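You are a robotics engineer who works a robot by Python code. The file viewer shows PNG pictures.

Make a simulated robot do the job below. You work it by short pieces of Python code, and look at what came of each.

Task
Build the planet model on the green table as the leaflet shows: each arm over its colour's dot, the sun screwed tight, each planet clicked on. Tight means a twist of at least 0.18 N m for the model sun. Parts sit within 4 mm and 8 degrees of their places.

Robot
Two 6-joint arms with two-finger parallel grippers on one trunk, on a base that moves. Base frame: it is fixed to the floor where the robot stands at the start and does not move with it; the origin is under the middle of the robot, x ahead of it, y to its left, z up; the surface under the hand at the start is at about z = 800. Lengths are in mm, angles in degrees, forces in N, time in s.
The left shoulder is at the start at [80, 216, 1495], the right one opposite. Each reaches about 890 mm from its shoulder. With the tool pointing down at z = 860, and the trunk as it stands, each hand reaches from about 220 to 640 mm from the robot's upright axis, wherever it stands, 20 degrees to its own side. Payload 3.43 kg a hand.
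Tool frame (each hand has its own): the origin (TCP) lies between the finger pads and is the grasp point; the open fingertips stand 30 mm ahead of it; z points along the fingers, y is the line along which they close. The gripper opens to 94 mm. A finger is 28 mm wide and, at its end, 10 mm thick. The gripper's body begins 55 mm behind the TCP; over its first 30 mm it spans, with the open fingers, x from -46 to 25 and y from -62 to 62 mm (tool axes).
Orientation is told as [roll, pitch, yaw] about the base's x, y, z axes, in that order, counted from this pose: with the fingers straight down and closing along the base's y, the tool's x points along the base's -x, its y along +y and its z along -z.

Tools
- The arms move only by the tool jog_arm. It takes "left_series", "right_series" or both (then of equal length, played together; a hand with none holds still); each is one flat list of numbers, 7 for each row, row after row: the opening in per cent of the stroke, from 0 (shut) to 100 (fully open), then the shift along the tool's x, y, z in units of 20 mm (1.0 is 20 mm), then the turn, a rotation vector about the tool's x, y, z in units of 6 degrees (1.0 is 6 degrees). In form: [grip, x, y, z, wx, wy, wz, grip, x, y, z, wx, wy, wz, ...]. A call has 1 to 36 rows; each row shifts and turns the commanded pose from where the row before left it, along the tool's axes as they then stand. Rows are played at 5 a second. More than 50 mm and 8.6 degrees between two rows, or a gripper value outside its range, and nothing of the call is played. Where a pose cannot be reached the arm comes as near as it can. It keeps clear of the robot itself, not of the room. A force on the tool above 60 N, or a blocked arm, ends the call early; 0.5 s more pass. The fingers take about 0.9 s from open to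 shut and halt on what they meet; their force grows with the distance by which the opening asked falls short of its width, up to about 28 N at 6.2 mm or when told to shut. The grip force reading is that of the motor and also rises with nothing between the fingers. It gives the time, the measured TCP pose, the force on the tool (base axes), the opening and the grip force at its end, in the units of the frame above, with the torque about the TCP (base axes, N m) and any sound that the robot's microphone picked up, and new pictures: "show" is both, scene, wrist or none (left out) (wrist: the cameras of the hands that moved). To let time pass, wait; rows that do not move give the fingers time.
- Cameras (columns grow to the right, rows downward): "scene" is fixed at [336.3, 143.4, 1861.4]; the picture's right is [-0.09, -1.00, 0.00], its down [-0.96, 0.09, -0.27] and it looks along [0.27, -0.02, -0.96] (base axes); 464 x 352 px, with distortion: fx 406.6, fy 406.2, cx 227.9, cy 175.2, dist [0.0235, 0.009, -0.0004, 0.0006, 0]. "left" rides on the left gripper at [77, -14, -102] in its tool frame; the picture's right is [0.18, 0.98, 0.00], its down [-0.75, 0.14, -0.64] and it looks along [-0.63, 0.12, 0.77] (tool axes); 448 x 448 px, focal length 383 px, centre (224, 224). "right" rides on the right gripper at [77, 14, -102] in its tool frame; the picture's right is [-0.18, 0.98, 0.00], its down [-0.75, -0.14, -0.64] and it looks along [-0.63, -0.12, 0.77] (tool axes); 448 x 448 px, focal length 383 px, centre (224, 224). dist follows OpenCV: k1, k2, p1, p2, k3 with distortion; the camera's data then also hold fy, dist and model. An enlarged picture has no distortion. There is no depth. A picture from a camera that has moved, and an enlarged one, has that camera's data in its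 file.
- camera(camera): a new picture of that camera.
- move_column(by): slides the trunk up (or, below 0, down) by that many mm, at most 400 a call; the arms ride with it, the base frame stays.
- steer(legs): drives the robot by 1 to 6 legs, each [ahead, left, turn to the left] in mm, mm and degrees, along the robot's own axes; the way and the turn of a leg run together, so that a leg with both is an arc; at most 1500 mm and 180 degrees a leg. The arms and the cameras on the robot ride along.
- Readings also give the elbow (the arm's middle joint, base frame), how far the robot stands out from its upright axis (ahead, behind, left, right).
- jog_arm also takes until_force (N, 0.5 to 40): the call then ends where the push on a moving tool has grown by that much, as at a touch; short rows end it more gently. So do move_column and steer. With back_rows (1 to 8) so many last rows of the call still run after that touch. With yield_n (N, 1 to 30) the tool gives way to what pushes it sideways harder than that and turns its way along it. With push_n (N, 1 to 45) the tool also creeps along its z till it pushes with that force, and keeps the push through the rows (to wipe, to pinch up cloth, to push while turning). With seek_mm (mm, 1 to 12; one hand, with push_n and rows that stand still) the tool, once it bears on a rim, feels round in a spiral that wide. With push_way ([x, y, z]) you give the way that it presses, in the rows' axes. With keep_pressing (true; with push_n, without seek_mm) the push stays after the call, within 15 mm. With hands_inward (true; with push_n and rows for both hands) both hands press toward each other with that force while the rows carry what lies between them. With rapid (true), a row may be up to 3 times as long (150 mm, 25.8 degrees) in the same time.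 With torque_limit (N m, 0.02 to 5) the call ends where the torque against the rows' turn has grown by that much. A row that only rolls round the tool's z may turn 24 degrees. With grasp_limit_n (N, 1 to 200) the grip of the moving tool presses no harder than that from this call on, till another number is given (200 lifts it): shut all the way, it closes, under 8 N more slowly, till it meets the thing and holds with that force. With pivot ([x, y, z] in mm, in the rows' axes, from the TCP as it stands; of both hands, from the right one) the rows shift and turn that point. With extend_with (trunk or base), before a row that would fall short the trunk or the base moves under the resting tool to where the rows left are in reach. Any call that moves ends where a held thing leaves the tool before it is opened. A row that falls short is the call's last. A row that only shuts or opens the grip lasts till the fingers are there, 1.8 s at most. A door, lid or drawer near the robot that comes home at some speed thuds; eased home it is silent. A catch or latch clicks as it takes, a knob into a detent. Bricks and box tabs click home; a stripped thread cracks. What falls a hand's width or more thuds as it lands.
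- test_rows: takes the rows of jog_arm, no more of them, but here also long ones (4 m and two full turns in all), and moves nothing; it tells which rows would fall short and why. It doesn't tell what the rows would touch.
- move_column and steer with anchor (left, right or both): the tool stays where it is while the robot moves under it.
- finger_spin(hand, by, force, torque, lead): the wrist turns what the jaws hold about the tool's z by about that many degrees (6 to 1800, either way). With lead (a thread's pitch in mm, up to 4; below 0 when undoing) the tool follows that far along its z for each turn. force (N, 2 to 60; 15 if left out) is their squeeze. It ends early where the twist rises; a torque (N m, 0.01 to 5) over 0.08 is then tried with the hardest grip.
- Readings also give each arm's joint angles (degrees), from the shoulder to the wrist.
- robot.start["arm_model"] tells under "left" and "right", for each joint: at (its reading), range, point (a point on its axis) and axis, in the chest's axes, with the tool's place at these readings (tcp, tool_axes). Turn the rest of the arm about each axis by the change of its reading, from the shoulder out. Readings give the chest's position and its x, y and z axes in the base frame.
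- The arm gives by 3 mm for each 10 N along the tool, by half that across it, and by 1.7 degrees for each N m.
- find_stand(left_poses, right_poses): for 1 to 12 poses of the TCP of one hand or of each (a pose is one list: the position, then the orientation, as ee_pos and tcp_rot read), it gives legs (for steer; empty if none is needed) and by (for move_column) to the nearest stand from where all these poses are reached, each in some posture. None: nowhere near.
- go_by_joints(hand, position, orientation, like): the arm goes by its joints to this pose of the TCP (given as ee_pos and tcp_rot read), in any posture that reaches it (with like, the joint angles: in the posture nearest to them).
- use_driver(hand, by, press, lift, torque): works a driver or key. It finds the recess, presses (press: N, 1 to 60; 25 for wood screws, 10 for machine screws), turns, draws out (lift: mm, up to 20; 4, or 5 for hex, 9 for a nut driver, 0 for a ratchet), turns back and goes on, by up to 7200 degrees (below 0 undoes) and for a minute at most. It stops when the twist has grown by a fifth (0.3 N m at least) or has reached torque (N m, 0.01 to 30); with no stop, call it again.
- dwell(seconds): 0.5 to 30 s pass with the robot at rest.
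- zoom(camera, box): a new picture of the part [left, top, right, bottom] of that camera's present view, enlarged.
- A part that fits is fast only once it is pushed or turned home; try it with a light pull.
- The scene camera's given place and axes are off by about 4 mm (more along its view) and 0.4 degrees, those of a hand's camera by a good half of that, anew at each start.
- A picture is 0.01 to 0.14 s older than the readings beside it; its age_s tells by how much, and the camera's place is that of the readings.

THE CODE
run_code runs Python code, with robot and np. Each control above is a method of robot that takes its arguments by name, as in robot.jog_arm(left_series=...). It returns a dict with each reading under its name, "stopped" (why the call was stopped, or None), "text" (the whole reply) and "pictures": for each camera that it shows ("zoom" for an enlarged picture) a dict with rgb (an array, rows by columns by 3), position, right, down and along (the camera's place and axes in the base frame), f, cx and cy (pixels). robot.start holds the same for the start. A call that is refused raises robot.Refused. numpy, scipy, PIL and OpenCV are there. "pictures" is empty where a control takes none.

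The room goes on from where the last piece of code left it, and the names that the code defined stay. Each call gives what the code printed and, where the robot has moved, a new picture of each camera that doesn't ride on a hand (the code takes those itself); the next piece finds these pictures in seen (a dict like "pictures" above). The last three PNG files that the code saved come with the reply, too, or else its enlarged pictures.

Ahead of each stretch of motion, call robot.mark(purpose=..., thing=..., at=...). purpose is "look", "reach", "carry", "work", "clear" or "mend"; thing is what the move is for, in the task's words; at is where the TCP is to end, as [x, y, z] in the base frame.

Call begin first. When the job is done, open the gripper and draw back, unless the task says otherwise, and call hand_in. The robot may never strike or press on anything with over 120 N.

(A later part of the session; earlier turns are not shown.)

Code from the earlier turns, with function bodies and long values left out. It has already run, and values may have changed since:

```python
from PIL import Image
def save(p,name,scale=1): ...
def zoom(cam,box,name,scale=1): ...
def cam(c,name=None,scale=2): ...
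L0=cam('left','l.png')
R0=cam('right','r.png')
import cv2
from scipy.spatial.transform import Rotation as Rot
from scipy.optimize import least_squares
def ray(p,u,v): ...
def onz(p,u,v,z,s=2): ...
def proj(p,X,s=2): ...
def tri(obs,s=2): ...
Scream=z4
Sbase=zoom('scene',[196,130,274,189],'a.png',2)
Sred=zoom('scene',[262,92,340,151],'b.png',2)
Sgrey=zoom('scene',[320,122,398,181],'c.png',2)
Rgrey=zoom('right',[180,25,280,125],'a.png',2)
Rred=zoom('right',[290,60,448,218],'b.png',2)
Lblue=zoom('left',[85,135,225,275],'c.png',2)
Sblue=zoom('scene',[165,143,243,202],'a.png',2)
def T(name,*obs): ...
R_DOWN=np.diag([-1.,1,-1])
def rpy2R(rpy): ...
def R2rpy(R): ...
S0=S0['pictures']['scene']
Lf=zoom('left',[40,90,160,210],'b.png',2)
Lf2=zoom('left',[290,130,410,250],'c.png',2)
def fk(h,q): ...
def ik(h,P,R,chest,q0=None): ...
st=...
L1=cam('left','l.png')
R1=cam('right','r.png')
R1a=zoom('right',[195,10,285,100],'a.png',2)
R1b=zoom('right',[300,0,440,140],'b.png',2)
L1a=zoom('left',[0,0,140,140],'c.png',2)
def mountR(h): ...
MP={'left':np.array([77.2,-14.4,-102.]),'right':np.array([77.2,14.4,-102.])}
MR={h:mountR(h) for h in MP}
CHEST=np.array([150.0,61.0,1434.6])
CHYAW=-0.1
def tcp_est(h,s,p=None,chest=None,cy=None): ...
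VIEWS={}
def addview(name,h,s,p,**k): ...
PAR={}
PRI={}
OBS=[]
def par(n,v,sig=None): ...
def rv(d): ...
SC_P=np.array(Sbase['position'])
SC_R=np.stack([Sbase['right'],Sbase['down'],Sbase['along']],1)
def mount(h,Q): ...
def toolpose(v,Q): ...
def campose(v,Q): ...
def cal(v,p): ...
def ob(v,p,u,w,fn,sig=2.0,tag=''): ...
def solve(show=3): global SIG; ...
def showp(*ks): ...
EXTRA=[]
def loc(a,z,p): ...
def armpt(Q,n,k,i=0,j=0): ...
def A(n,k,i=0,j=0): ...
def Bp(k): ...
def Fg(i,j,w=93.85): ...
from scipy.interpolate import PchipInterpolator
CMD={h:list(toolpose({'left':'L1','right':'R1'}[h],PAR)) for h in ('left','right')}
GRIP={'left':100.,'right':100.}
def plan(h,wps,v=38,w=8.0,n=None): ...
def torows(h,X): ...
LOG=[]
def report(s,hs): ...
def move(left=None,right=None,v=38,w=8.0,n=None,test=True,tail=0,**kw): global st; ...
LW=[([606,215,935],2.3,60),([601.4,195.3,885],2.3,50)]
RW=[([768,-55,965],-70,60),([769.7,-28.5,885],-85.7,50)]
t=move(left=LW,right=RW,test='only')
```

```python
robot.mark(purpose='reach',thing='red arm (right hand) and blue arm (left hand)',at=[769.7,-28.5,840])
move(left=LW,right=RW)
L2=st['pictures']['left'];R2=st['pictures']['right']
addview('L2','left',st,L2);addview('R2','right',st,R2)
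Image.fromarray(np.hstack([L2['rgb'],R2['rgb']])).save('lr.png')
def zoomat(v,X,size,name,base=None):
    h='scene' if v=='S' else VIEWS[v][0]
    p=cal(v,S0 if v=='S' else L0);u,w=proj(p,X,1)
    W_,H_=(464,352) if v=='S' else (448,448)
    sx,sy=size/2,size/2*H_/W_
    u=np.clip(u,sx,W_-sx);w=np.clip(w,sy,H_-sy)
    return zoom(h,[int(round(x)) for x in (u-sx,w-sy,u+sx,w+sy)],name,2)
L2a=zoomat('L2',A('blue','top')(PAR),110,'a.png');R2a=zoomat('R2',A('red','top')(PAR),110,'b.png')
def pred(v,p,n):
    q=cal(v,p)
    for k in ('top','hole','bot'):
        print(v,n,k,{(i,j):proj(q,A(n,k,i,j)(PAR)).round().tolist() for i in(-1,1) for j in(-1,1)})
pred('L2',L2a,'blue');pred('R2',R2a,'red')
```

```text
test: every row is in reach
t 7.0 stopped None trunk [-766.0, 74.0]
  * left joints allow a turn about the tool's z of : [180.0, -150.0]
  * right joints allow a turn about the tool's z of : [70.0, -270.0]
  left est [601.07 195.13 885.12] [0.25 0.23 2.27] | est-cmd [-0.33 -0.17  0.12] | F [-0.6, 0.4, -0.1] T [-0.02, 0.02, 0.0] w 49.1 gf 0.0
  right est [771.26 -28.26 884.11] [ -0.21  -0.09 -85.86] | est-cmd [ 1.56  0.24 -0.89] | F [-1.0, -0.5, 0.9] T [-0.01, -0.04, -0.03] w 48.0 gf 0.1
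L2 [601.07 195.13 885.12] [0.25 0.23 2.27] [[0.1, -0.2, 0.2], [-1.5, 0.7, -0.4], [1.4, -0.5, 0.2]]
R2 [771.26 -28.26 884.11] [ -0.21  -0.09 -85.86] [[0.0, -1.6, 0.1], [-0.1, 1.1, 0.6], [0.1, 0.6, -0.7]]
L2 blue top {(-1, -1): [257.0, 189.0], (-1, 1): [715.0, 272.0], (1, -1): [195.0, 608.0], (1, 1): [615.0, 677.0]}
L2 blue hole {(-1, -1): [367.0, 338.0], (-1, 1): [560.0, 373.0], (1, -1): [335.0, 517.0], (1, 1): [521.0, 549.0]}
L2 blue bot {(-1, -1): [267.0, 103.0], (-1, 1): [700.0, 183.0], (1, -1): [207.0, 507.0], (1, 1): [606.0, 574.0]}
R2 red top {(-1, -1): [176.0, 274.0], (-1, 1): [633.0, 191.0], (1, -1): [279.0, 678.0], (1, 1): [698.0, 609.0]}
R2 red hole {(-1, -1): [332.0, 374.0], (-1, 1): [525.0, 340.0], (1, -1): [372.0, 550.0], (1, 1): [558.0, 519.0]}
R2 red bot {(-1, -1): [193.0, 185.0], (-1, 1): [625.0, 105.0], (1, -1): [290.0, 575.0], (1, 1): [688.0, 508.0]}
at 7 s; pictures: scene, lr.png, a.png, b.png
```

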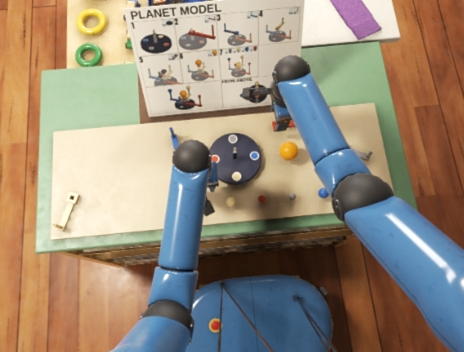

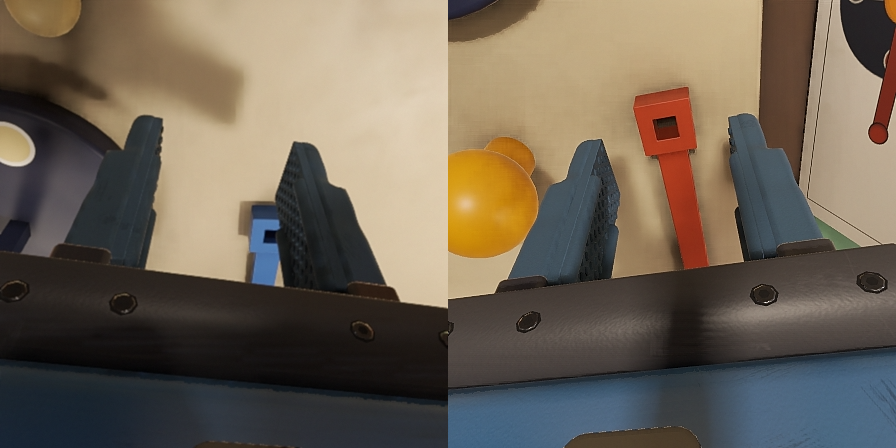

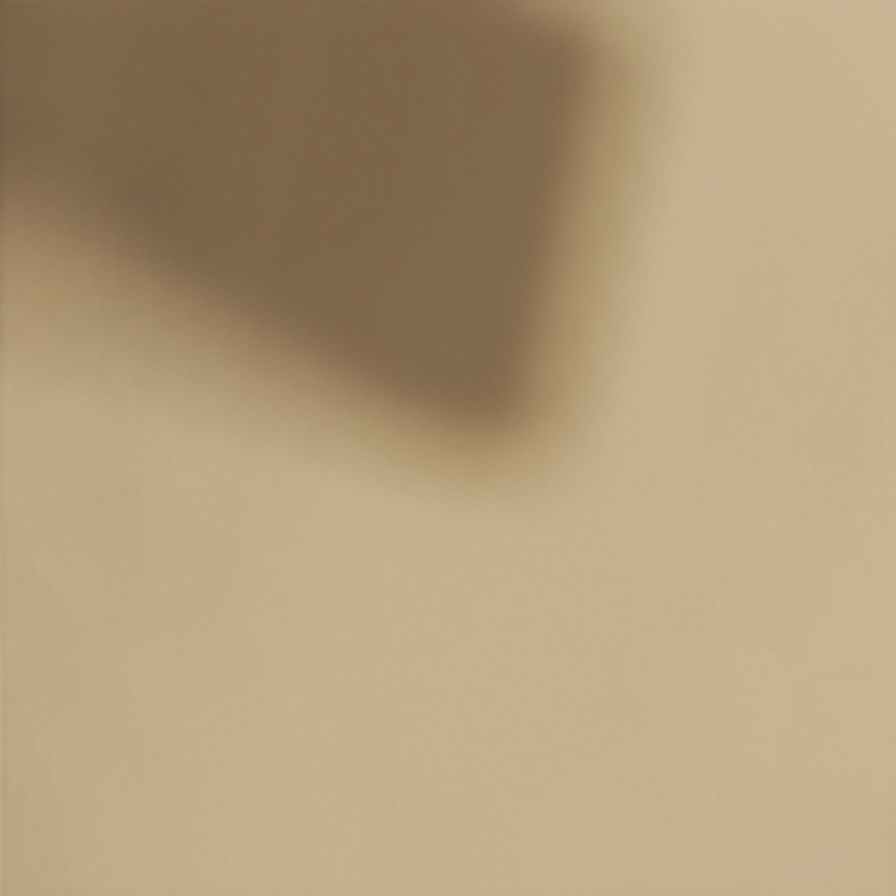

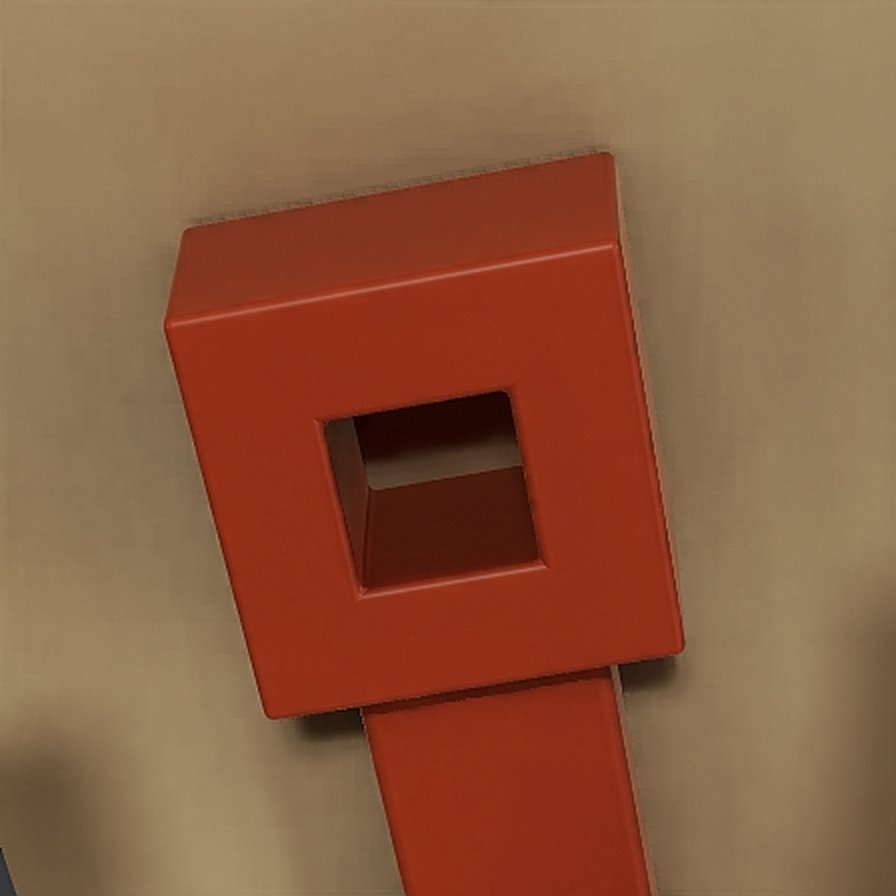

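```python
print(st['text'])
S2=zoom('scene',[140,105,290,219],'a.png',2)
S2b=zoom('scene',[140,115,218,174],'b.png',2)
L2a=zoom('left',[215,185,315,285],'c.png',2)
```

```text
t: 7.0
left_ee_pos: [601.2, 194.9, 885.3]
left_tcp_rot: [0.2, 0.3, 2.2]
left_force: [-0.6, 0.4, -0.1]
left_torque: [-0.02, 0.02, 0.0]
left_gripper_width: 49.1
left_finger_force: 0.0
left_joint angles: [-12.4, 4.1, 0.0, 95.1, -0.2, -99.5, 14.8]
left_elbow: [292.0, 262.2, 1077.7]
right_ee_pos: [771.3, -29.9, 884.2]
right_tcp_rot: [-0.2, -0.2, -85.8]
right_force: [-1.0, -0.5, 0.9]
right_torque: [-0.01, -0.04, -0.03]
right_gripper_width: 48.0
right_finger_force: 0.1
right_joint angles: [-13.3, 37.1, 0.0, 45.1, 0.0, -82.5, 99.0]
right_elbow: [470.6, -99.3, 1168.8]
left joints allow a turn about the tool's z of: [180.0, -150.0]
right joints allow a turn about the tool's z of: [70.0, -270.0]
trunk travel left (down, up): [-766.0, 74.0]
robot x, y, heading: [152.0, 65.4, 0.0]
stands out: [673.0, 384.0, 364.0, 365.0]
chest position: [147.7, 61.8, 1434.0]
chest axes: [[1.0, -0.0026, 0.0], [0.0026, 1.0, 0.0], [0.0, 0.0, 1.0]]
at 7 s; pictures: a.png, b.png, c.png
```

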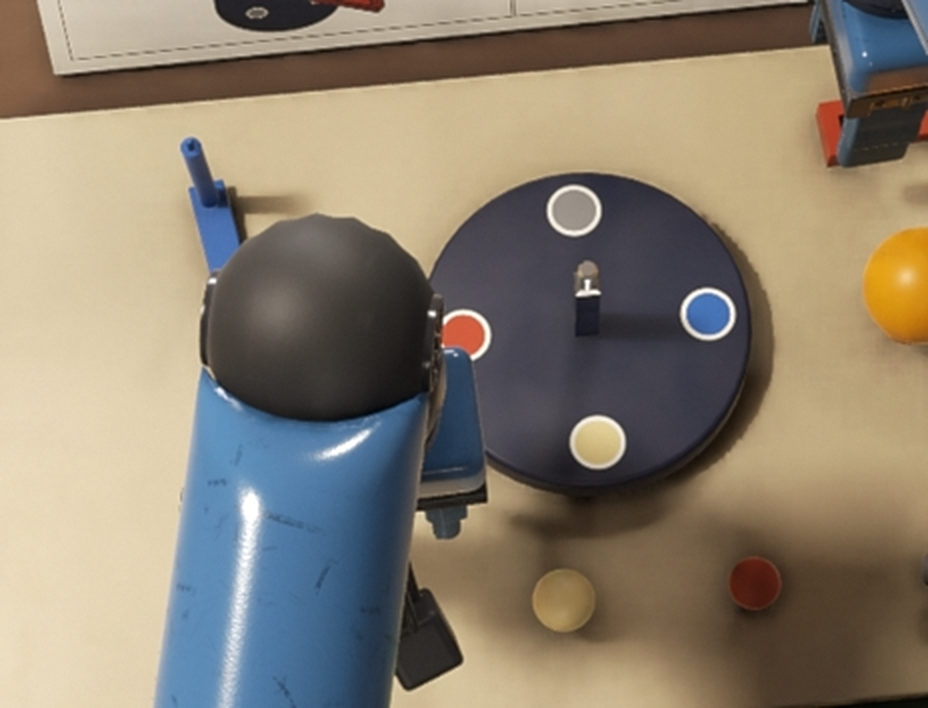

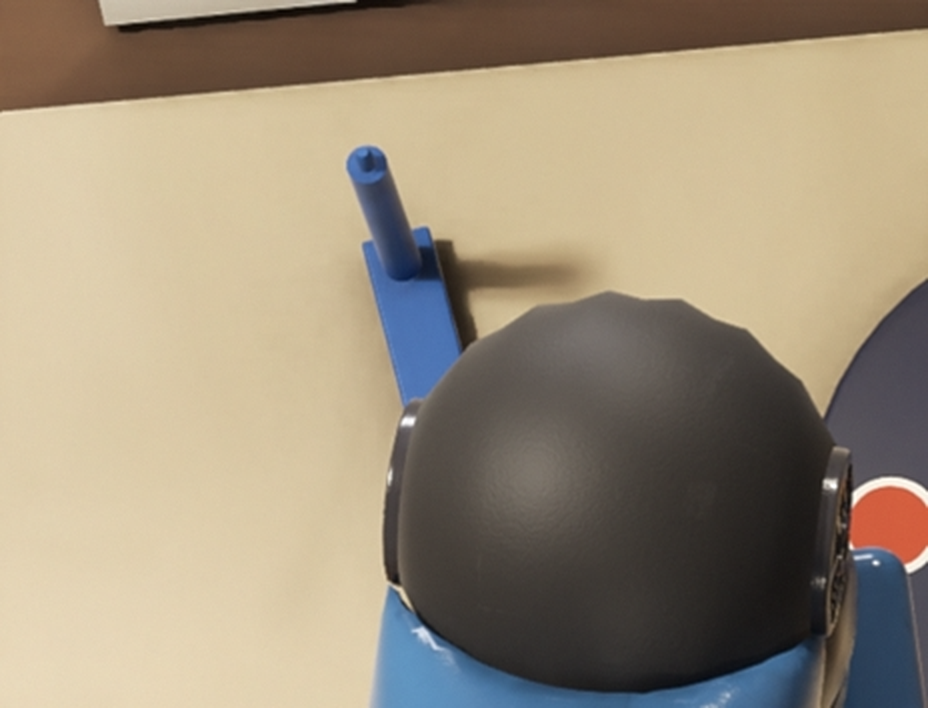

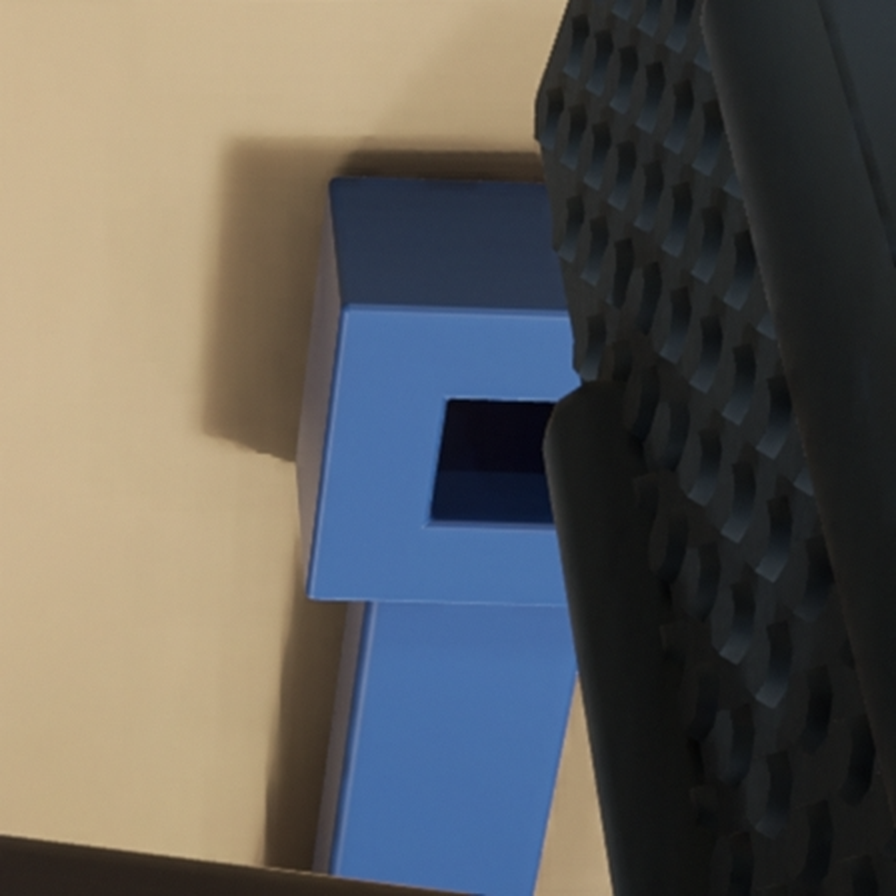

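```python
def armpt(Q,n,k,i=0,j=0):
    H=Q['hub'];B=Q['bar'];D=Q['d_'+n.rstrip('0123456789')]
    return {'top':(i*H[0],j*H[0],H[1]),'bot':(i*H[0],j*H[0],0),'hole':(i*H[2],j*H[2],H[1]),'pin':(D[0],0,D[1]),'post':(D[0],0,D[1]-Q['pin'][0]),'end':(D[0]+B[2],j*B[0],B[1])}[k]
par('a_blue2',[663,238,10])
for f_,uv in [(A('blue2','top',-1,-1),(343,305)),(A('blue2','top',1,-1),(307,601)),(A('blue2','bot',-1,-1),(329,177)),(A('blue2','hole',-1,-1),(445,397)),(A('blue2','hole',1,-1),(428,522))]: ob('L2',L2a,*uv,f_,3)
for f_,uv in [(A('blue2','pin'),(365,153)),(A('blue2','post'),(367,165)),(A('blue2','end',0,1),(362,243)),(A('blue2','end',0,-1),(429,226))]: ob('S',S2b,*uv,f_)
for f_,uv in [(A('red','top',-1,-1),(164,323)),(A('red','top',-1,1),(620,241)),(A('red','top',1,-1),(268,721)),(A('red','top',1,1),(685,653)),(A('red','bot',-1,-1),(184,229)),(A('red','bot',-1,1),(613,150)),(A('red','hole',-1,-1),(321,420)),(A('red','hole',-1,1),(512,387)),(A('red','hole',1,-1),(361,595)),(A('red','hole',1,1),(546,564))]: ob('R2',R2a,*uv,f_,3)
solve();showp()
```

```text
rms 0.4300950338871636
scene [ 0.29 -3.23  7.62  0.28 -0.26  0.18] +- [2.25 3.08 1.56 0.16 0.12 0.08]
m_left [ 0.01  0.54 -0.9  -0.04 -0.07 -0.06] +- [0.44 0.5  0.66 0.15 0.15 0.12]
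m_right [-0.22  0.32 -2.54  0.1   0.09 -0.16] +- [0.43 0.41 0.68 0.11 0.12 0.1 ]
v_L0 [-0.1  -0.06  0.02 -0.    0.    0.01] +- [0.42 0.41 0.47 0.06 0.06 0.06]
v_R0 [-0.   -0.34  0.12 -0.03 -0.    0.01] +- [0.42 0.44 0.44 0.06 0.06 0.05]
v_L1 [-0.12 -0.24  0.04 -0.01  0.    0.  ] +- [0.38 0.41 0.48 0.06 0.06 0.06]
v_R1 [-0.52 -0.14  0.04  0.02  0.01  0.  ] +- [0.39 0.38 0.42 0.06 0.06 0.05]
zt [808.03] +- [0.9]
hub [12.76 13.28  5.51] +- [0.04 0.2  0.04]
bar [7.85 8.14 7.47] +- [0.11 0.56 0.18]
a_red [768.74 -29.15 -85.71] +- [0.41 0.45 0.14]
a_blue [600.8  194.52   2.26] +- [0.46 0.53 0.13]
a_grey [ 683.91 -202.29 -116.42] +- [0.48 0.5  0.2 ]
a_cream [616.69 529.74 159.56] +- [0.92 1.05 0.34]
d_red [124.9   87.87] +- [0.25 0.58]
d_blue [99.9  73.78] +- [0.45 1.22]
d_grey [59.99 45.75] +- [0.16 0.65]
d_cream [79.84 60.95] +- [0.36 1.22]
pin [6.95] +- [0.34]
fw [13.56 30.16] +- [0.14 0.49]
base [685.25  97.93  -0.05] +- [0.51 0.46 0.15]
bd [52.84 18.17 64.   87.7 ] +- [  0.15   0.96 100.     1.3 ]
v_L2 [ 0.66 -0.02  0.35  0.   -0.01 -0.01] +- [0.53 0.46 0.49 0.06 0.06 0.06]
v_R2 [ 0.08  1.23 -0.61  0.01 -0.    0.  ] +- [0.41 0.54 0.53 0.06 0.06 0.06]
a_blue2 [664.37 239.34  10.15] +- [0.55 0.54 0.32]
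at 7 s; pictures: none, as the robot has not moved
```

```python
def sync(v):
    h=VIEWS[v][0];P,R=toolpose(v,PAR);CMD[h][0]=P
    CMD[h][1]=Rot.from_matrix(np.array([CMD[h][1],R])).mean().as_matrix()
sync('L2');sync('R2')
robot.mark(purpose='reach',thing='red arm (right hand) and blue arm (left hand)',at=[768.7,-29.2,840.5])
move(left=[([658,235,872],9.5,50),([664.4,239.3,858],10.15,48),([664.4,239.3,840.5],10.15,45)],right=[([768.7,-29.2,865],-85.7,48),([768.7,-29.2,840.5],-85.7,45)],v=22)
def snap(h,name):
    p=st['pictures'].get(h) or cam(h);addview(name,h,st,p);PIC[name]=p;return p
PIC={}
L3=snap('left','L3');R3=snap('right','R3')
Image.fromarray(np.hstack([L3['rgb'],R3['rgb']])).save('lr.png')
L3a=zoomat('L3',A('blue2','top')(PAR),150,'a.png');R3a=zoomat('R3',A('red','top')(PAR),150,'b.png')
pred('L3',L3a,'blue2');pred('R3',R3a,'red')
```

```text
test: every row is in reach
t 8.9 stopped None trunk [-766.0, 74.0]
  * left joints allow a turn about the tool's z of : [180.0, -150.0]
  * right joints allow a turn about the tool's z of : [70.0, -270.0]
  left est [664.06 240.93 840.04] [-0.13 -0.13 10.35] | est-cmd [-0.34  1.63 -0.46] | F [-0.2, -0.1, -0.3] T [0.02, 0.0, 0.02] w 42.3 gf 0.0
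  right est [767.05 -29.55 841.16] [  0.22  -0.16 -85.81] | est-cmd [-1.65 -0.35  0.66] | F [0.0, 0.6, -0.5] T [-0.03, 0.0, -0.01] w 42.2 gf 0.2
L3 [664.06 240.93 840.04] [-0.13 -0.13 10.35] [[0.9, -0.2, -0.2], [-1.6, 0.8, 0.1], [0.6, -0.6, 0.2]]
R3 [767.05 -29.55 841.16] [  0.22  -0.16 -85.81] [[-0.6, 0.8, -0.2], [0.4, -0.1, 0.1], [0.2, -0.8, 0.1]]
L3 blue2 top {(-1, -1): [272.0, 234.0], (-1, 1): [696.0, 307.0], (1, -1): [221.0, 581.0], (1, 1): [601.0, 640.0]}
L3 blue2 hole {(-1, -1): [375.0, 360.0], (-1, 1): [552.0, 390.0], (1, -1): [347.0, 508.0], (1, 1): [516.0, 535.0]}
L3 blue2 bot {(-1, -1): [287.0, 134.0], (-1, 1): [682.0, 204.0], (1, -1): [238.0, 469.0], (1, 1): [595.0, 526.0]}
R3 red top {(-1, -1): [202.0, 302.0], (-1, 1): [620.0, 231.0], (1, -1): [294.0, 634.0], (1, 1): [670.0, 577.0]}
R3 red hole {(-1, -1): [343.0, 385.0], (-1, 1): [518.0, 356.0], (1, -1): [378.0, 530.0], (1, 1): [545.0, 504.0]}
R3 red bot {(-1, -1): [216.0, 202.0], (-1, 1): [606.0, 134.0], (1, -1): [302.0, 523.0], (1, 1): [654.0, 468.0]}
at 9 s; pictures: scene, lr.png, a.png, b.png
```

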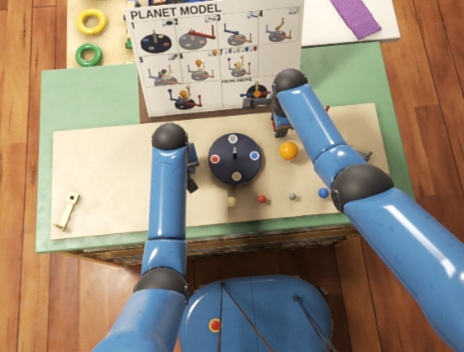

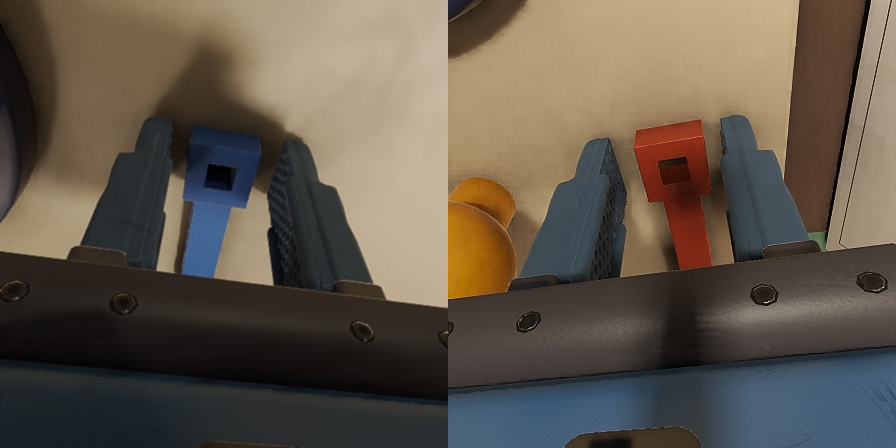

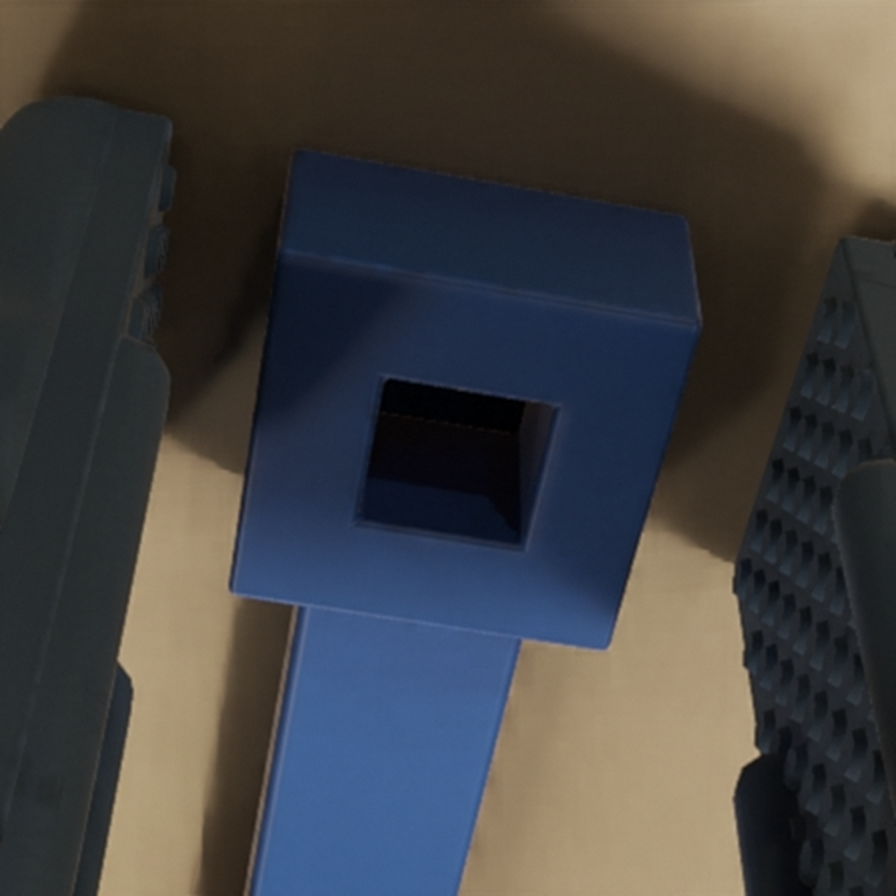

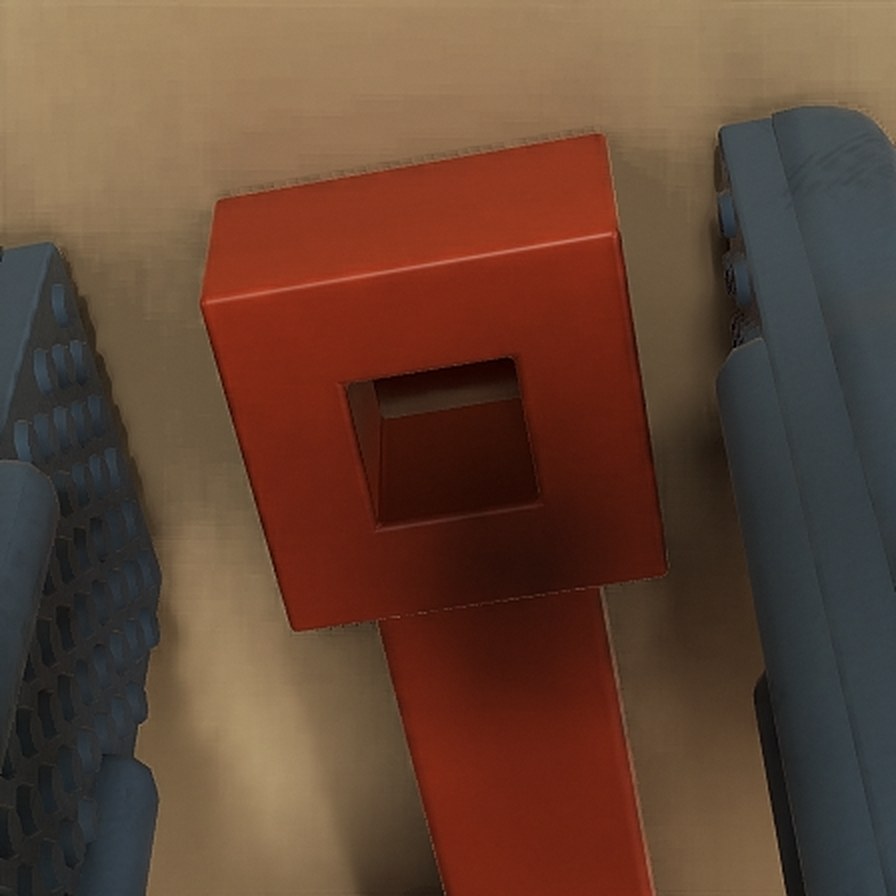

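```python
def hubobs(v,p,fn,top,bot=None,hole=None,sig=3):
    ij=[(-1,-1),(-1,1),(1,-1),(1,1)]
    for k,L in (('top',top),('bot',bot),('hole',hole)):
        for (i,j),uv in zip(ij,L or []):
            if uv: ob(v,p,*uv,fn(k,i,j),sig)
hubobs('L3',L3a,lambda *a:A('blue2',*a),[(279,251),(701,326),(229,592),(609,650)],[(294,149),(686,216)],[(382,376),(560,405),(356,523),(526,549)])
hubobs('R3',R3a,lambda *a:A('red',*a),[(200,302),(619,231),(291,632),(668,575)],[(217,200),(605,132)],[(342,383),(517,355),(377,530),(542,504)])
solve();showp('zt','hub','a_red','a_blue2','m_left','m_right','base','bd','v_L3','v_R3')
for v in('L3','R3'):
    sync(v);print(v,toolpose(v,PAR)[0])
def grip(rows=1,**k):
    global st
    kw={a:k.pop(a) for a in list(k) if a not in('left','right')}
    st=robot.jog_arm(**{h+'_series':[g,0,0,0,0,0,0]*rows for h,g in k.items()},show='wrist',**kw)
    GRIP.update(k);report(st,k)
grip(left=0,right=0)
Image.fromarray(np.hstack([st['pictures']['left']['rgb'],st['pictures']['right']['rgb']])).save('lr.png')
```

```text
rms 0.42684913831095256
zt [808.07] +- [0.78]
hub [12.75 13.37  5.52] +- [0.04 0.16 0.03]
a_red [768.83 -28.96 -85.76] +- [0.33 0.36 0.13]
a_blue2 [664.72 239.63  10.21] +- [0.44 0.39 0.21]
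m_left [ 0.25  0.27 -0.81 -0.14 -0.   -0.01] +- [0.41 0.44 0.64 0.14 0.13 0.11]
m_right [-0.14  0.32 -2.6   0.1   0.1  -0.13] +- [0.4  0.38 0.65 0.11 0.11 0.1 ]
base [685.4   98.23  -0.09] +- [0.47 0.37 0.15]
bd [52.88 18.22 64.   87.75] +- [  0.14   0.93 100.     1.29]
v_L3 [-0.31 -0.42 -0.09  0.   -0.   -0.01] +- [0.39 0.38 0.42 0.06 0.06 0.06]
v_R3 [ 0.14  0.02  0.01 -0.    0.    0.01] +- [0.31 0.37 0.4  0.06 0.06 0.06]
L3 [663.75 240.51 839.95]
R3 [767.19 -29.53 841.17]
t 9.9 stopped None trunk [-766.0, 74.0]
  * left_mean force : [0.22, -0.03, -0.31]
  * right_mean force : [0.16, -0.03, 0.85]
  * left joints allow a turn about the tool's z of : [180.0, -150.0]
  * right joints allow a turn about the tool's z of : [70.0, -270.0]
  left est [663.57 240.03 839.98] [-0.1  -0.1  10.38] | est-cmd [-0.17 -0.49  0.03] | F [-0.8, 0.4, 1.0] T [-0.02, 0.04, 0.02] w 25.6 gf 28.0
  right est [766.57 -29.72 842.41] [  0.23  -0.15 -85.82] | est-cmd [-0.62 -0.2   1.25] | F [0.9, -1.2, 2.4] T [-0.03, -0.03, -0.02] w 25.4 gf 27.9
at 10 s; pictures: scene, lr.png
```

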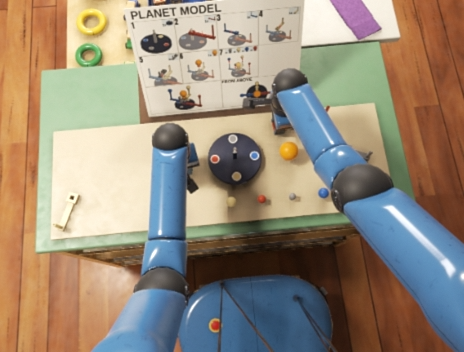

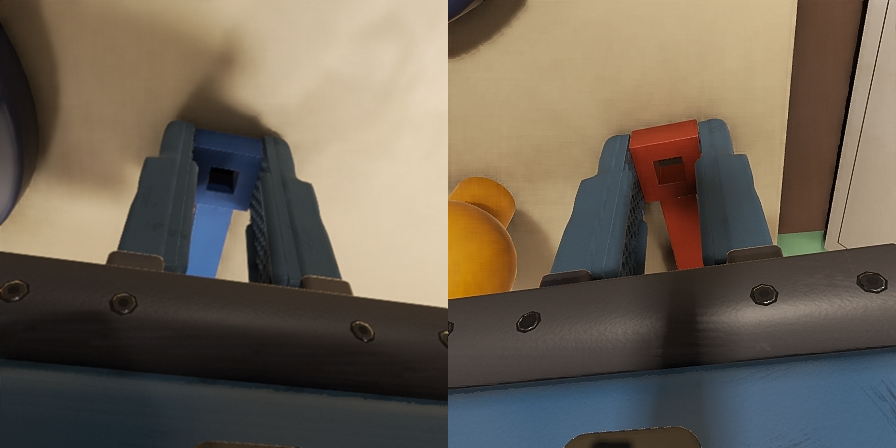

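```python
robot.mark(purpose='carry',thing='red arm',at=[685.4,98.2,860])
def lr():
    Image.fromarray(np.hstack([st['pictures'][h]['rgb'] for h in('left','right') if h in st['pictures']])).save('lr.png')
RW=[([765,-27,895],-85,None),([735,25,960],-45,None),([700,80,975],25,None),([685.4,98.2,968],90,None)]
LW=[([662,246,885],10,None),([648,315,950],-10,None),([640,335,965],-35,None)]
t=move(left=LW,right=RW,test='only')
if t.get('every row is in reach'):
    move(left=LW,right=RW,test=False)
    R4=snap('right','R4');lr()
    R4a=zoom('right',[140,45,310,215],'a.png',2)
    R4b=zoomat('R4',Bp('stud')(PAR)-[0,0,20],90,'b.png')
    print(proj(cal('R4',R4b),Bp('stud')(PAR)))
else: print(t)
```

```text
test: every row is in reach
{'stopped': None, 'text': 'every row is in reach', 'every row is in reach': '', 'pictures': {}}
at 10 s; pictures: scene
```

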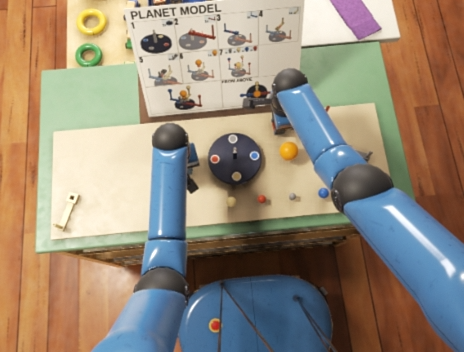

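```python
def go(**k):
    t=move(**{a:b for a,b in k.items() if a in('left','right','v','w','n','tail')},test='only')
    assert 'every row is in reach' in t['text'],t['text']
    return move(**k,test=False)
go(left=LW,right=RW)
R4=snap('right','R4');lr()
R4a=zoom('right',[140,45,310,215],'a.png',2)
R4b=zoomat('R4',Bp('stud')(PAR)-[0,0,20],90,'b.png')
print(proj(cal('R4',R4b),Bp('stud')(PAR)))
```

```text
test: every row is in reach
t 15.7 stopped None trunk [-766.0, 74.0]
  * left joints allow a turn about the tool's z of : [130.0, -210.0]
  * right joints allow a turn about the tool's z of : [230.0, -110.0]
  left est [640.19 333.92 965.61] [ -0.03   0.07 -35.07] | est-cmd [ 0.19 -1.08  0.61] | F [-0.1, -0.1, -0.8] T [0.03, 0.03, 0.03] w 25.6 gf 27.6
  right est [684.48  96.82 967.62] [ 0.21 -0.01 89.87] | est-cmd [-0.92 -1.38 -0.38] | F [-0.5, 0.4, -0.3] T [-0.03, -0.02, 0.0] w 25.4 gf 28.1
R4 [684.48  96.82 967.62] [ 0.21 -0.01 89.87] [[-1.7, -1.0, 0.5], [1.0, 1.6, -1.2], [0.7, -0.6, 0.7]]
[448.27 611.84]
at 16 s; pictures: scene, lr.png, a.png, b.png
```

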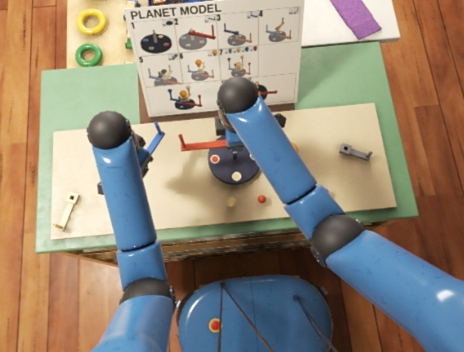

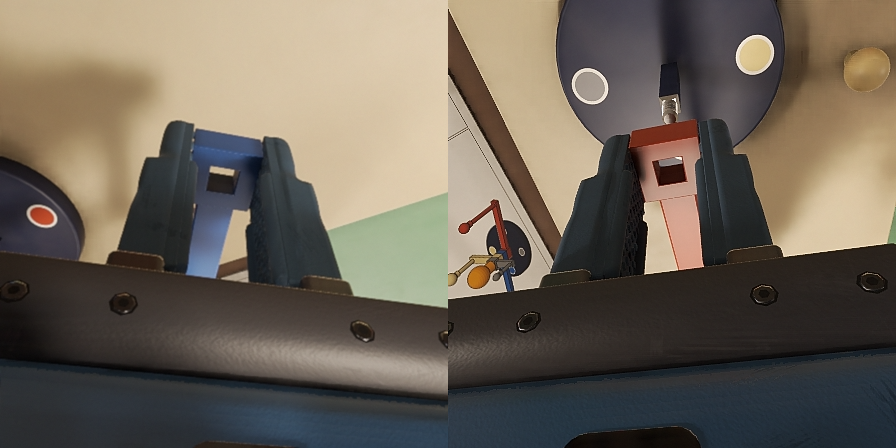

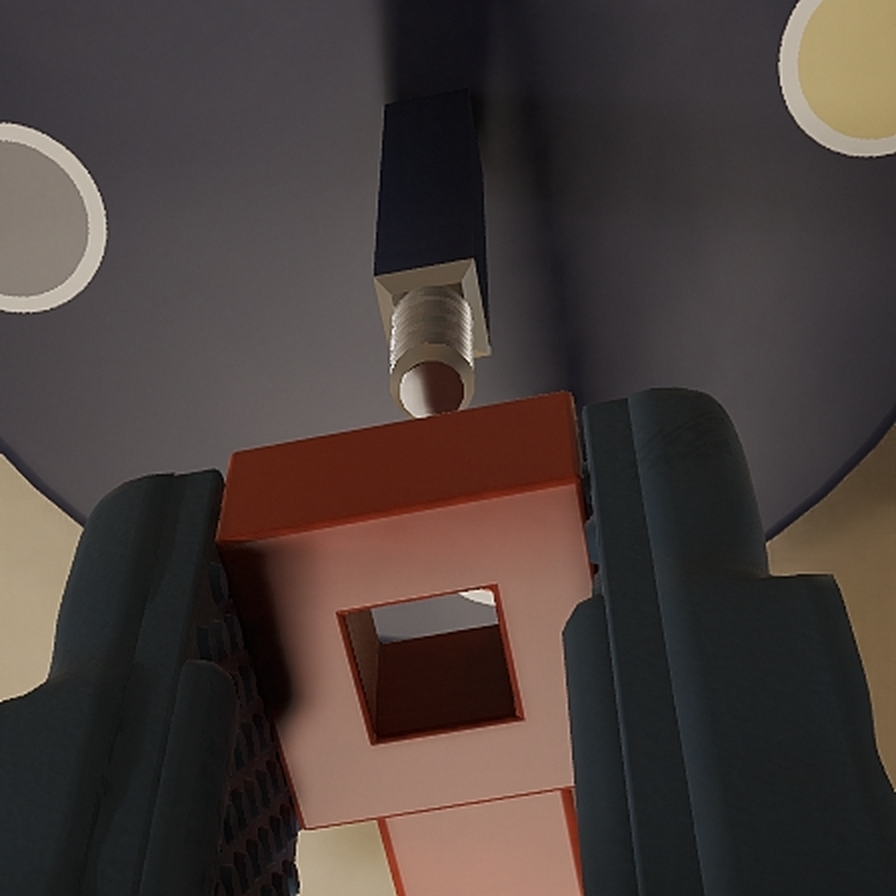

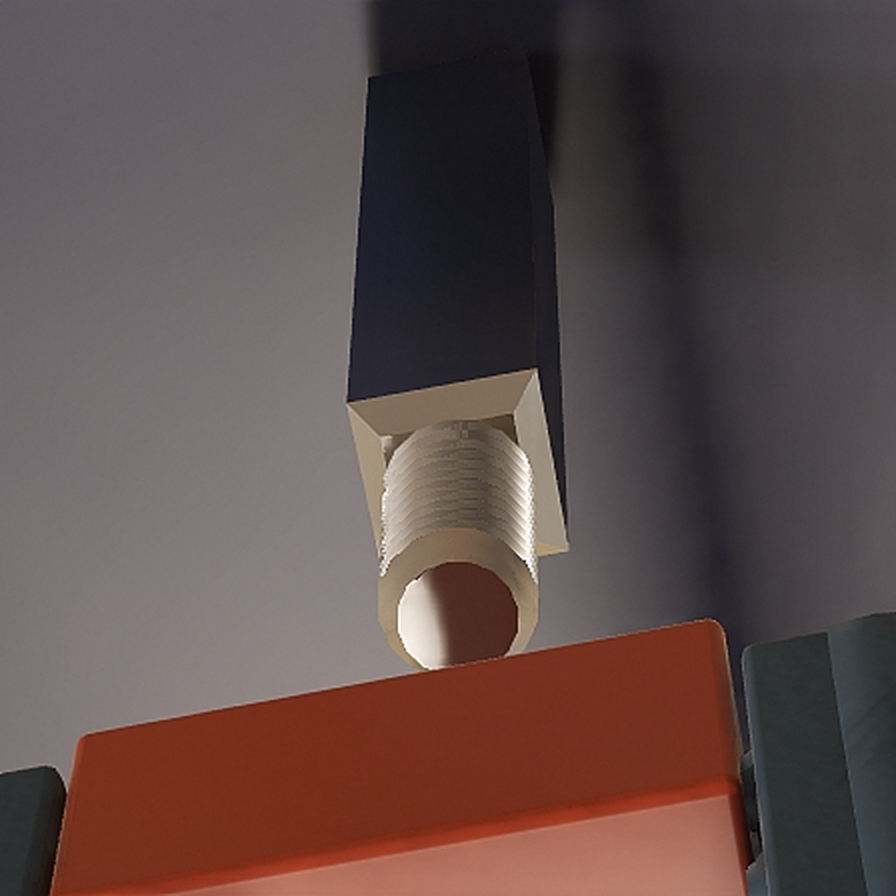

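```python
par('sq',5.0)
def Sq(i,j,top=True): return lambda Q: loc(Q['base'],Q['zt'][0],(i*Q['sq'][0],j*Q['sq'][0],Q['bd'][2 if top else 1]))
ob('R4',R4b,458,616,Bp('stud'));ob('R4',R4b,346,403,Sq(1,-1));ob('R4',R4b,537,368,Sq(-1,-1));ob('R4',R4b,569,550,Sq(-1,1));ob('R4',R4b,368,77,Sq(1,-1,False));ob('R4',R4b,527,50,Sq(-1,-1,False),4)
def dotobs(v,k,size=70):
    p=zoomat(v,Bp(k)(PAR),size,'tmp.png');import os;os.remove('tmp.png')
    g=cv2.GaussianBlur(p['rgb'].astype(np.float32).mean(2),(0,0),1)
    th=(np.percentile(g,97)+np.percentile(g,15))/2
    cs,_=cv2.findContours((g>th).astype(np.uint8),cv2.RETR_EXTERNAL,cv2.CHAIN_APPROX_NONE)
    pr=proj(cal(v,p),Bp(k)(PAR),1)
    c=[c for c in cs if cv2.pointPolygonTest(c,tuple(map(float,pr)),False)>0][0]
    e=cv2.fitEllipse(c);uv=(np.array(e[0])+.5)*2
    print(v,k,'dot',uv,'pred',pr*2,'axes',np.round(e[1]),'fill',round(cv2.contourArea(c)/(np.pi/4*e[1][0]*e[1][1]),3))
    ob(v,p,*uv,Bp(k),2)
dotobs('R4','grey');dotobs('R4','cream')
def held(n,flip=False):
    par('h_'+n,[0,0,32.5,0,0,0],[5,1,3,.5,.7,.5]);FLIP[n]=flip
FLIP={}
def heldpose(n,Q):
    d=Q['h_'+n];return d[:3],rv(d[3:])@R_DOWN@(np.diag([-1.,-1,1]) if FLIP[n] else np.eye(3))
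def Hd(n,k,i=0,j=0):
    def fn(Q):
        p,R=heldpose(n,Q);return p+R@np.array(armpt(Q,n,k,i,j))
    return fn
held('red')
hubobs('right',R4a,lambda *a:Hd('red',*a),[(215,544),(582,482),(299,831),None],[(231,452),(573,390)],[(336,611),(498,584),(371,745),(524,720)])
solve();showp('zt','hub','sq','m_right','base','bd','v_R4','h_red')
P,R=toolpose('R4',PAR);hp,hr=heldpose('red',PAR)
print('hub bottom',P+R@hp,Rot.from_matrix(R@hr).as_euler('xyz',degrees=True),'stud',Bp('stud')(PAR))
```

```text
R4 grey dot [474.32 451.87] pred [453.22 452.38] axes [215. 246.] fill 1.0
R4 cream dot [459.61 445.28] pred [452.41 445.38] axes [230. 266.] fill 1.0
rms 0.47948999399294295
zt [807.78] +- [0.73]
hub [12.76 13.43  5.55] +- [0.04 0.15 0.03]
sq [4.99] +- [0.04]
m_right [-0.05  0.57 -2.88  0.11  0.01 -0.16] +- [0.39 0.29 0.63 0.1  0.09 0.08]
base [685.35  98.23  -0.04] +- [0.33 0.3  0.11]
bd [52.81 17.99 71.22 88.17] +- [0.14 0.7  0.71 0.72]
v_R4 [ 0.28 -0.28  0.28 -0.01 -0.03 -0.01] +- [0.36 0.38 0.47 0.06 0.06 0.06]
h_red [ 1.02 -0.07 32.78 -0.01  0.35 -0.17] +- [0.49 0.22 0.96 0.41 0.56 0.31]
hub bottom [684.72  95.53 935.12] [ 0.19  0.35 90.03] stud [685.35  98.23 895.94]
at 16 s; pictures: 058_zoom.png, 059_zoom.png
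```

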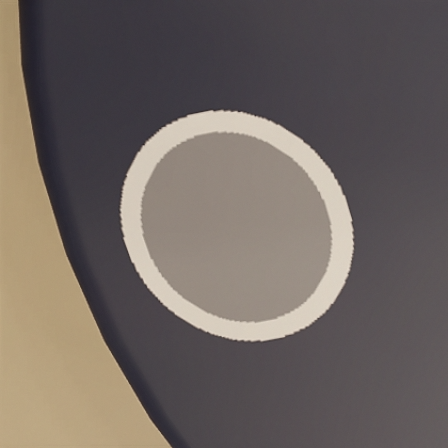

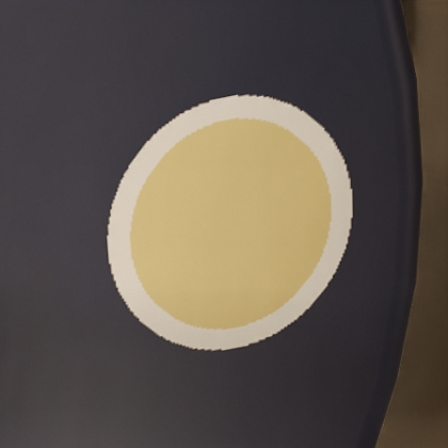

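```python
sync('R4')
go(right=[([685.4,98.8,945],89.95,None),([685.4,98.8,933],89.95,None)],v=15)
go(right=[([685.4,98.8,857.5],89.95,None)],v=5,until_force=5)
lr()
```

```text
test: every row is in reach
t 17.2 stopped None trunk [-766.0, 74.0]
  * right joints allow a turn about the tool's z of : [230.0, -110.0]
  right est [685.84  98.16 933.78] [-0.01 -0.13 90.13] | est-cmd [ 0.44 -0.64  0.78] | F [0.3, 0.7, -0.2] T [-0.03, 0.03, 0.01] w 25.4 gf 27.8
test: every row is in reach
t 21.2 stopped stopped in row 17 (right hand): the force on the tool changed by as much as was asked; the commanded pose now lies on the row's line, as far along as the tool got trunk [-766.0, 74.0]
  * right joints allow a turn about the tool's z of : [230.0, -110.0]
  * stopped in row 17 (right hand) : the force on the tool changed by as much as was asked; the commanded pose now lies on the row's line, as far along as the tool got
  right est [685.57  98.78 859.82] [ 0.04 -0.13 90.1 ] | est-cmd [ 0.17 -0.02  2.32] | F [0.4, -0.2, 0.7] T [-0.02, 0.02, -0.01] w 25.4 gf 27.7
at 21 s; pictures: scene, lr.png
```

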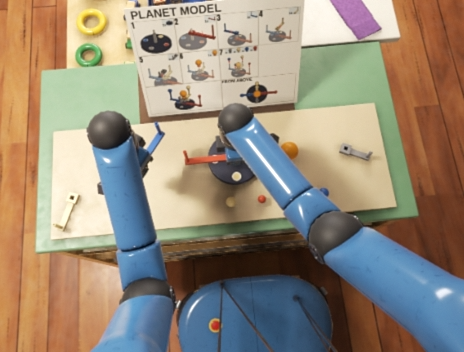

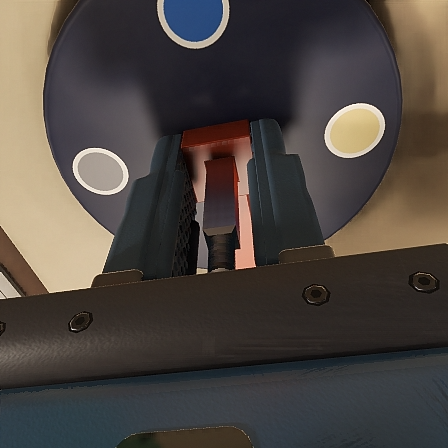

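```python
R5=snap('right','R5');dotobs('R5','grey',100);dotobs('R5','cream',100)
EXTRA.append(lambda Q:((toolpose('R5',Q)[0]+toolpose('R5',Q)[1]@Q['h_red'][:3])-loc(Q['base'],Q['zt'][0],(0,0,Q['bd'][1])))/0.4)
solve();showp('zt','hub','m_right','base','bd','v_R5','h_red');sync('R5')
robot.mark(purpose='clear',thing='red arm',at=[685.4,98.8,940])
grip(right=45)
go(right=[([685.4,98.8,940],90,45)],v=35)
robot.mark(purpose='carry',thing='blue arm',at=[685.4,98.2,872])
go(left=[([660,225,977],-62,None),([685.4,99,966],-90,None)],right=[([685,45,958],86,None),([684,-150,945],68,None),([683.9,-202.3,895],63.6,48)],v=35)
L6=snap('left','L6');R6=snap('right','R6');lr()
L6a=zoom('left',[140,45,310,215],'a.png',2)
R6a=zoomat('R6',A('grey','top')(PAR),110,'b.png')
print(proj(cal('L6',L6a),Bp('stud')(PAR)));pred('R6',R6a,'grey')
```

```text
R5 [685.57  98.78 859.82] [ 0.04 -0.13 90.1 ] [[0.1, -0.5, -0.2], [-0.8, 1.4, 0.0], [0.6, -0.9, 0.2]]
R5 grey dot [444.28 432.69] pred [444.19 444.63] axes [197. 258.] fill 1.0
R5 cream dot [445.3  435.36] pred [449.7  445.71] axes [224. 285.] fill 1.0
rms 0.4853059290840436
zt [807.54] +- [0.72]
hub [12.77 13.51  5.56] +- [0.03 0.15 0.03]
m_right [-0.1   0.63 -2.92  0.12 -0.01 -0.17] +- [0.37 0.29 0.62 0.1  0.08 0.08]
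base [685.38  98.13  -0.06] +- [0.27 0.27 0.11]
bd [52.78 18.05 71.31 88.26] +- [0.13 0.58 0.63 0.66]
v_R5 [-0.02  0.19  0.25  0.   -0.01  0.01] +- [0.29 0.32 0.39 0.06 0.06 0.05]
h_red [ 0.5  -0.18 33.8   0.    0.47 -0.17] +- [0.35 0.2  0.75 0.4  0.55 0.31]
t 22.1 stopped None trunk [-766.0, 74.0]
  * left_mean force : [-0.01, 0.11, -0.18]
  * right_mean force : [-0.09, -0.96, 0.6]
  * right joints allow a turn about the tool's z of : [230.0, -110.0]
  right est [685.62 100.48 859.56] [-0.02 -0.13 90.19] | est-cmd [ 0.07  1.51 -0.5 ] | F [-0.1, 0.4, 0.2] T [-0.01, -0.02, -0.01] w 42.4 gf 0.0
test: every row is in reach
t 23.5 stopped None trunk [-766.0, 74.0]
  * right joints allow a turn about the tool's z of : [230.0, -110.0]
  right est [685.87  99.58 941.96] [-0.02 -0.13 90.08] | est-cmd [0.47 0.78 1.96] | F [-0.1, 0.3, -0.8] T [0.02, -0.02, 0.0] w 42.4 gf 0.1
test: every row is in reach
t 26.4 stopped None trunk [-766.0, 74.0]
  * left joints allow a turn about the tool's z of : [100.0, -240.0]
  * right joints allow a turn about the tool's z of : [240.0, -100.0]
  left est [685.08  97.26 964.32] [ -0.09  -0.27 -90.09] | est-cmd [-0.32 -1.74 -1.68] | F [-0.3, 0.5, -0.3] T [0.05, 0.0, 0.01] w 25.6 gf 27.9
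  right est [ 684.16 -202.37  894.27] [-0.23 -0.03 63.86] | est-cmd [ 0.26 -0.07 -0.73] | F [-0.2, -0.7, 0.0] T [0.01, -0.01, -0.01] w 45.6 gf 0.0
L6 [685.08  97.26 964.32] [ -0.09  -0.27 -90.09] [[-0.6, 0.3, -0.0], [-0.2, -0.7, 0.0], [0.8, 0.3, 0.0]]
R6 [ 684.16 -202.37  894.27] [-0.23 -0.03 63.86] [[0.1, -0.7, 1.2], [-0.5, 1.2, -1.4], [0.4, -0.5, 0.1]]
[446.05 377.66]
R6 grey top {(-1, -1): [690.0, 604.0], (-1, 1): [286.0, 668.0], (1, -1): [633.0, 196.0], (1, 1): [194.0, 273.0]}
R6 grey hole {(-1, -1): [557.0, 515.0], (-1, 1): [377.0, 545.0], (1, -1): [527.0, 339.0], (1, 1): [341.0, 371.0]}
R6 grey bot {(-1, -1): [679.0, 509.0], (-1, 1): [296.0, 571.0], (1, -1): [624.0, 116.0], (1, 1): [209.0, 190.0]}
at 26 s; pictures: scene, lr.png, a.png, b.png
```

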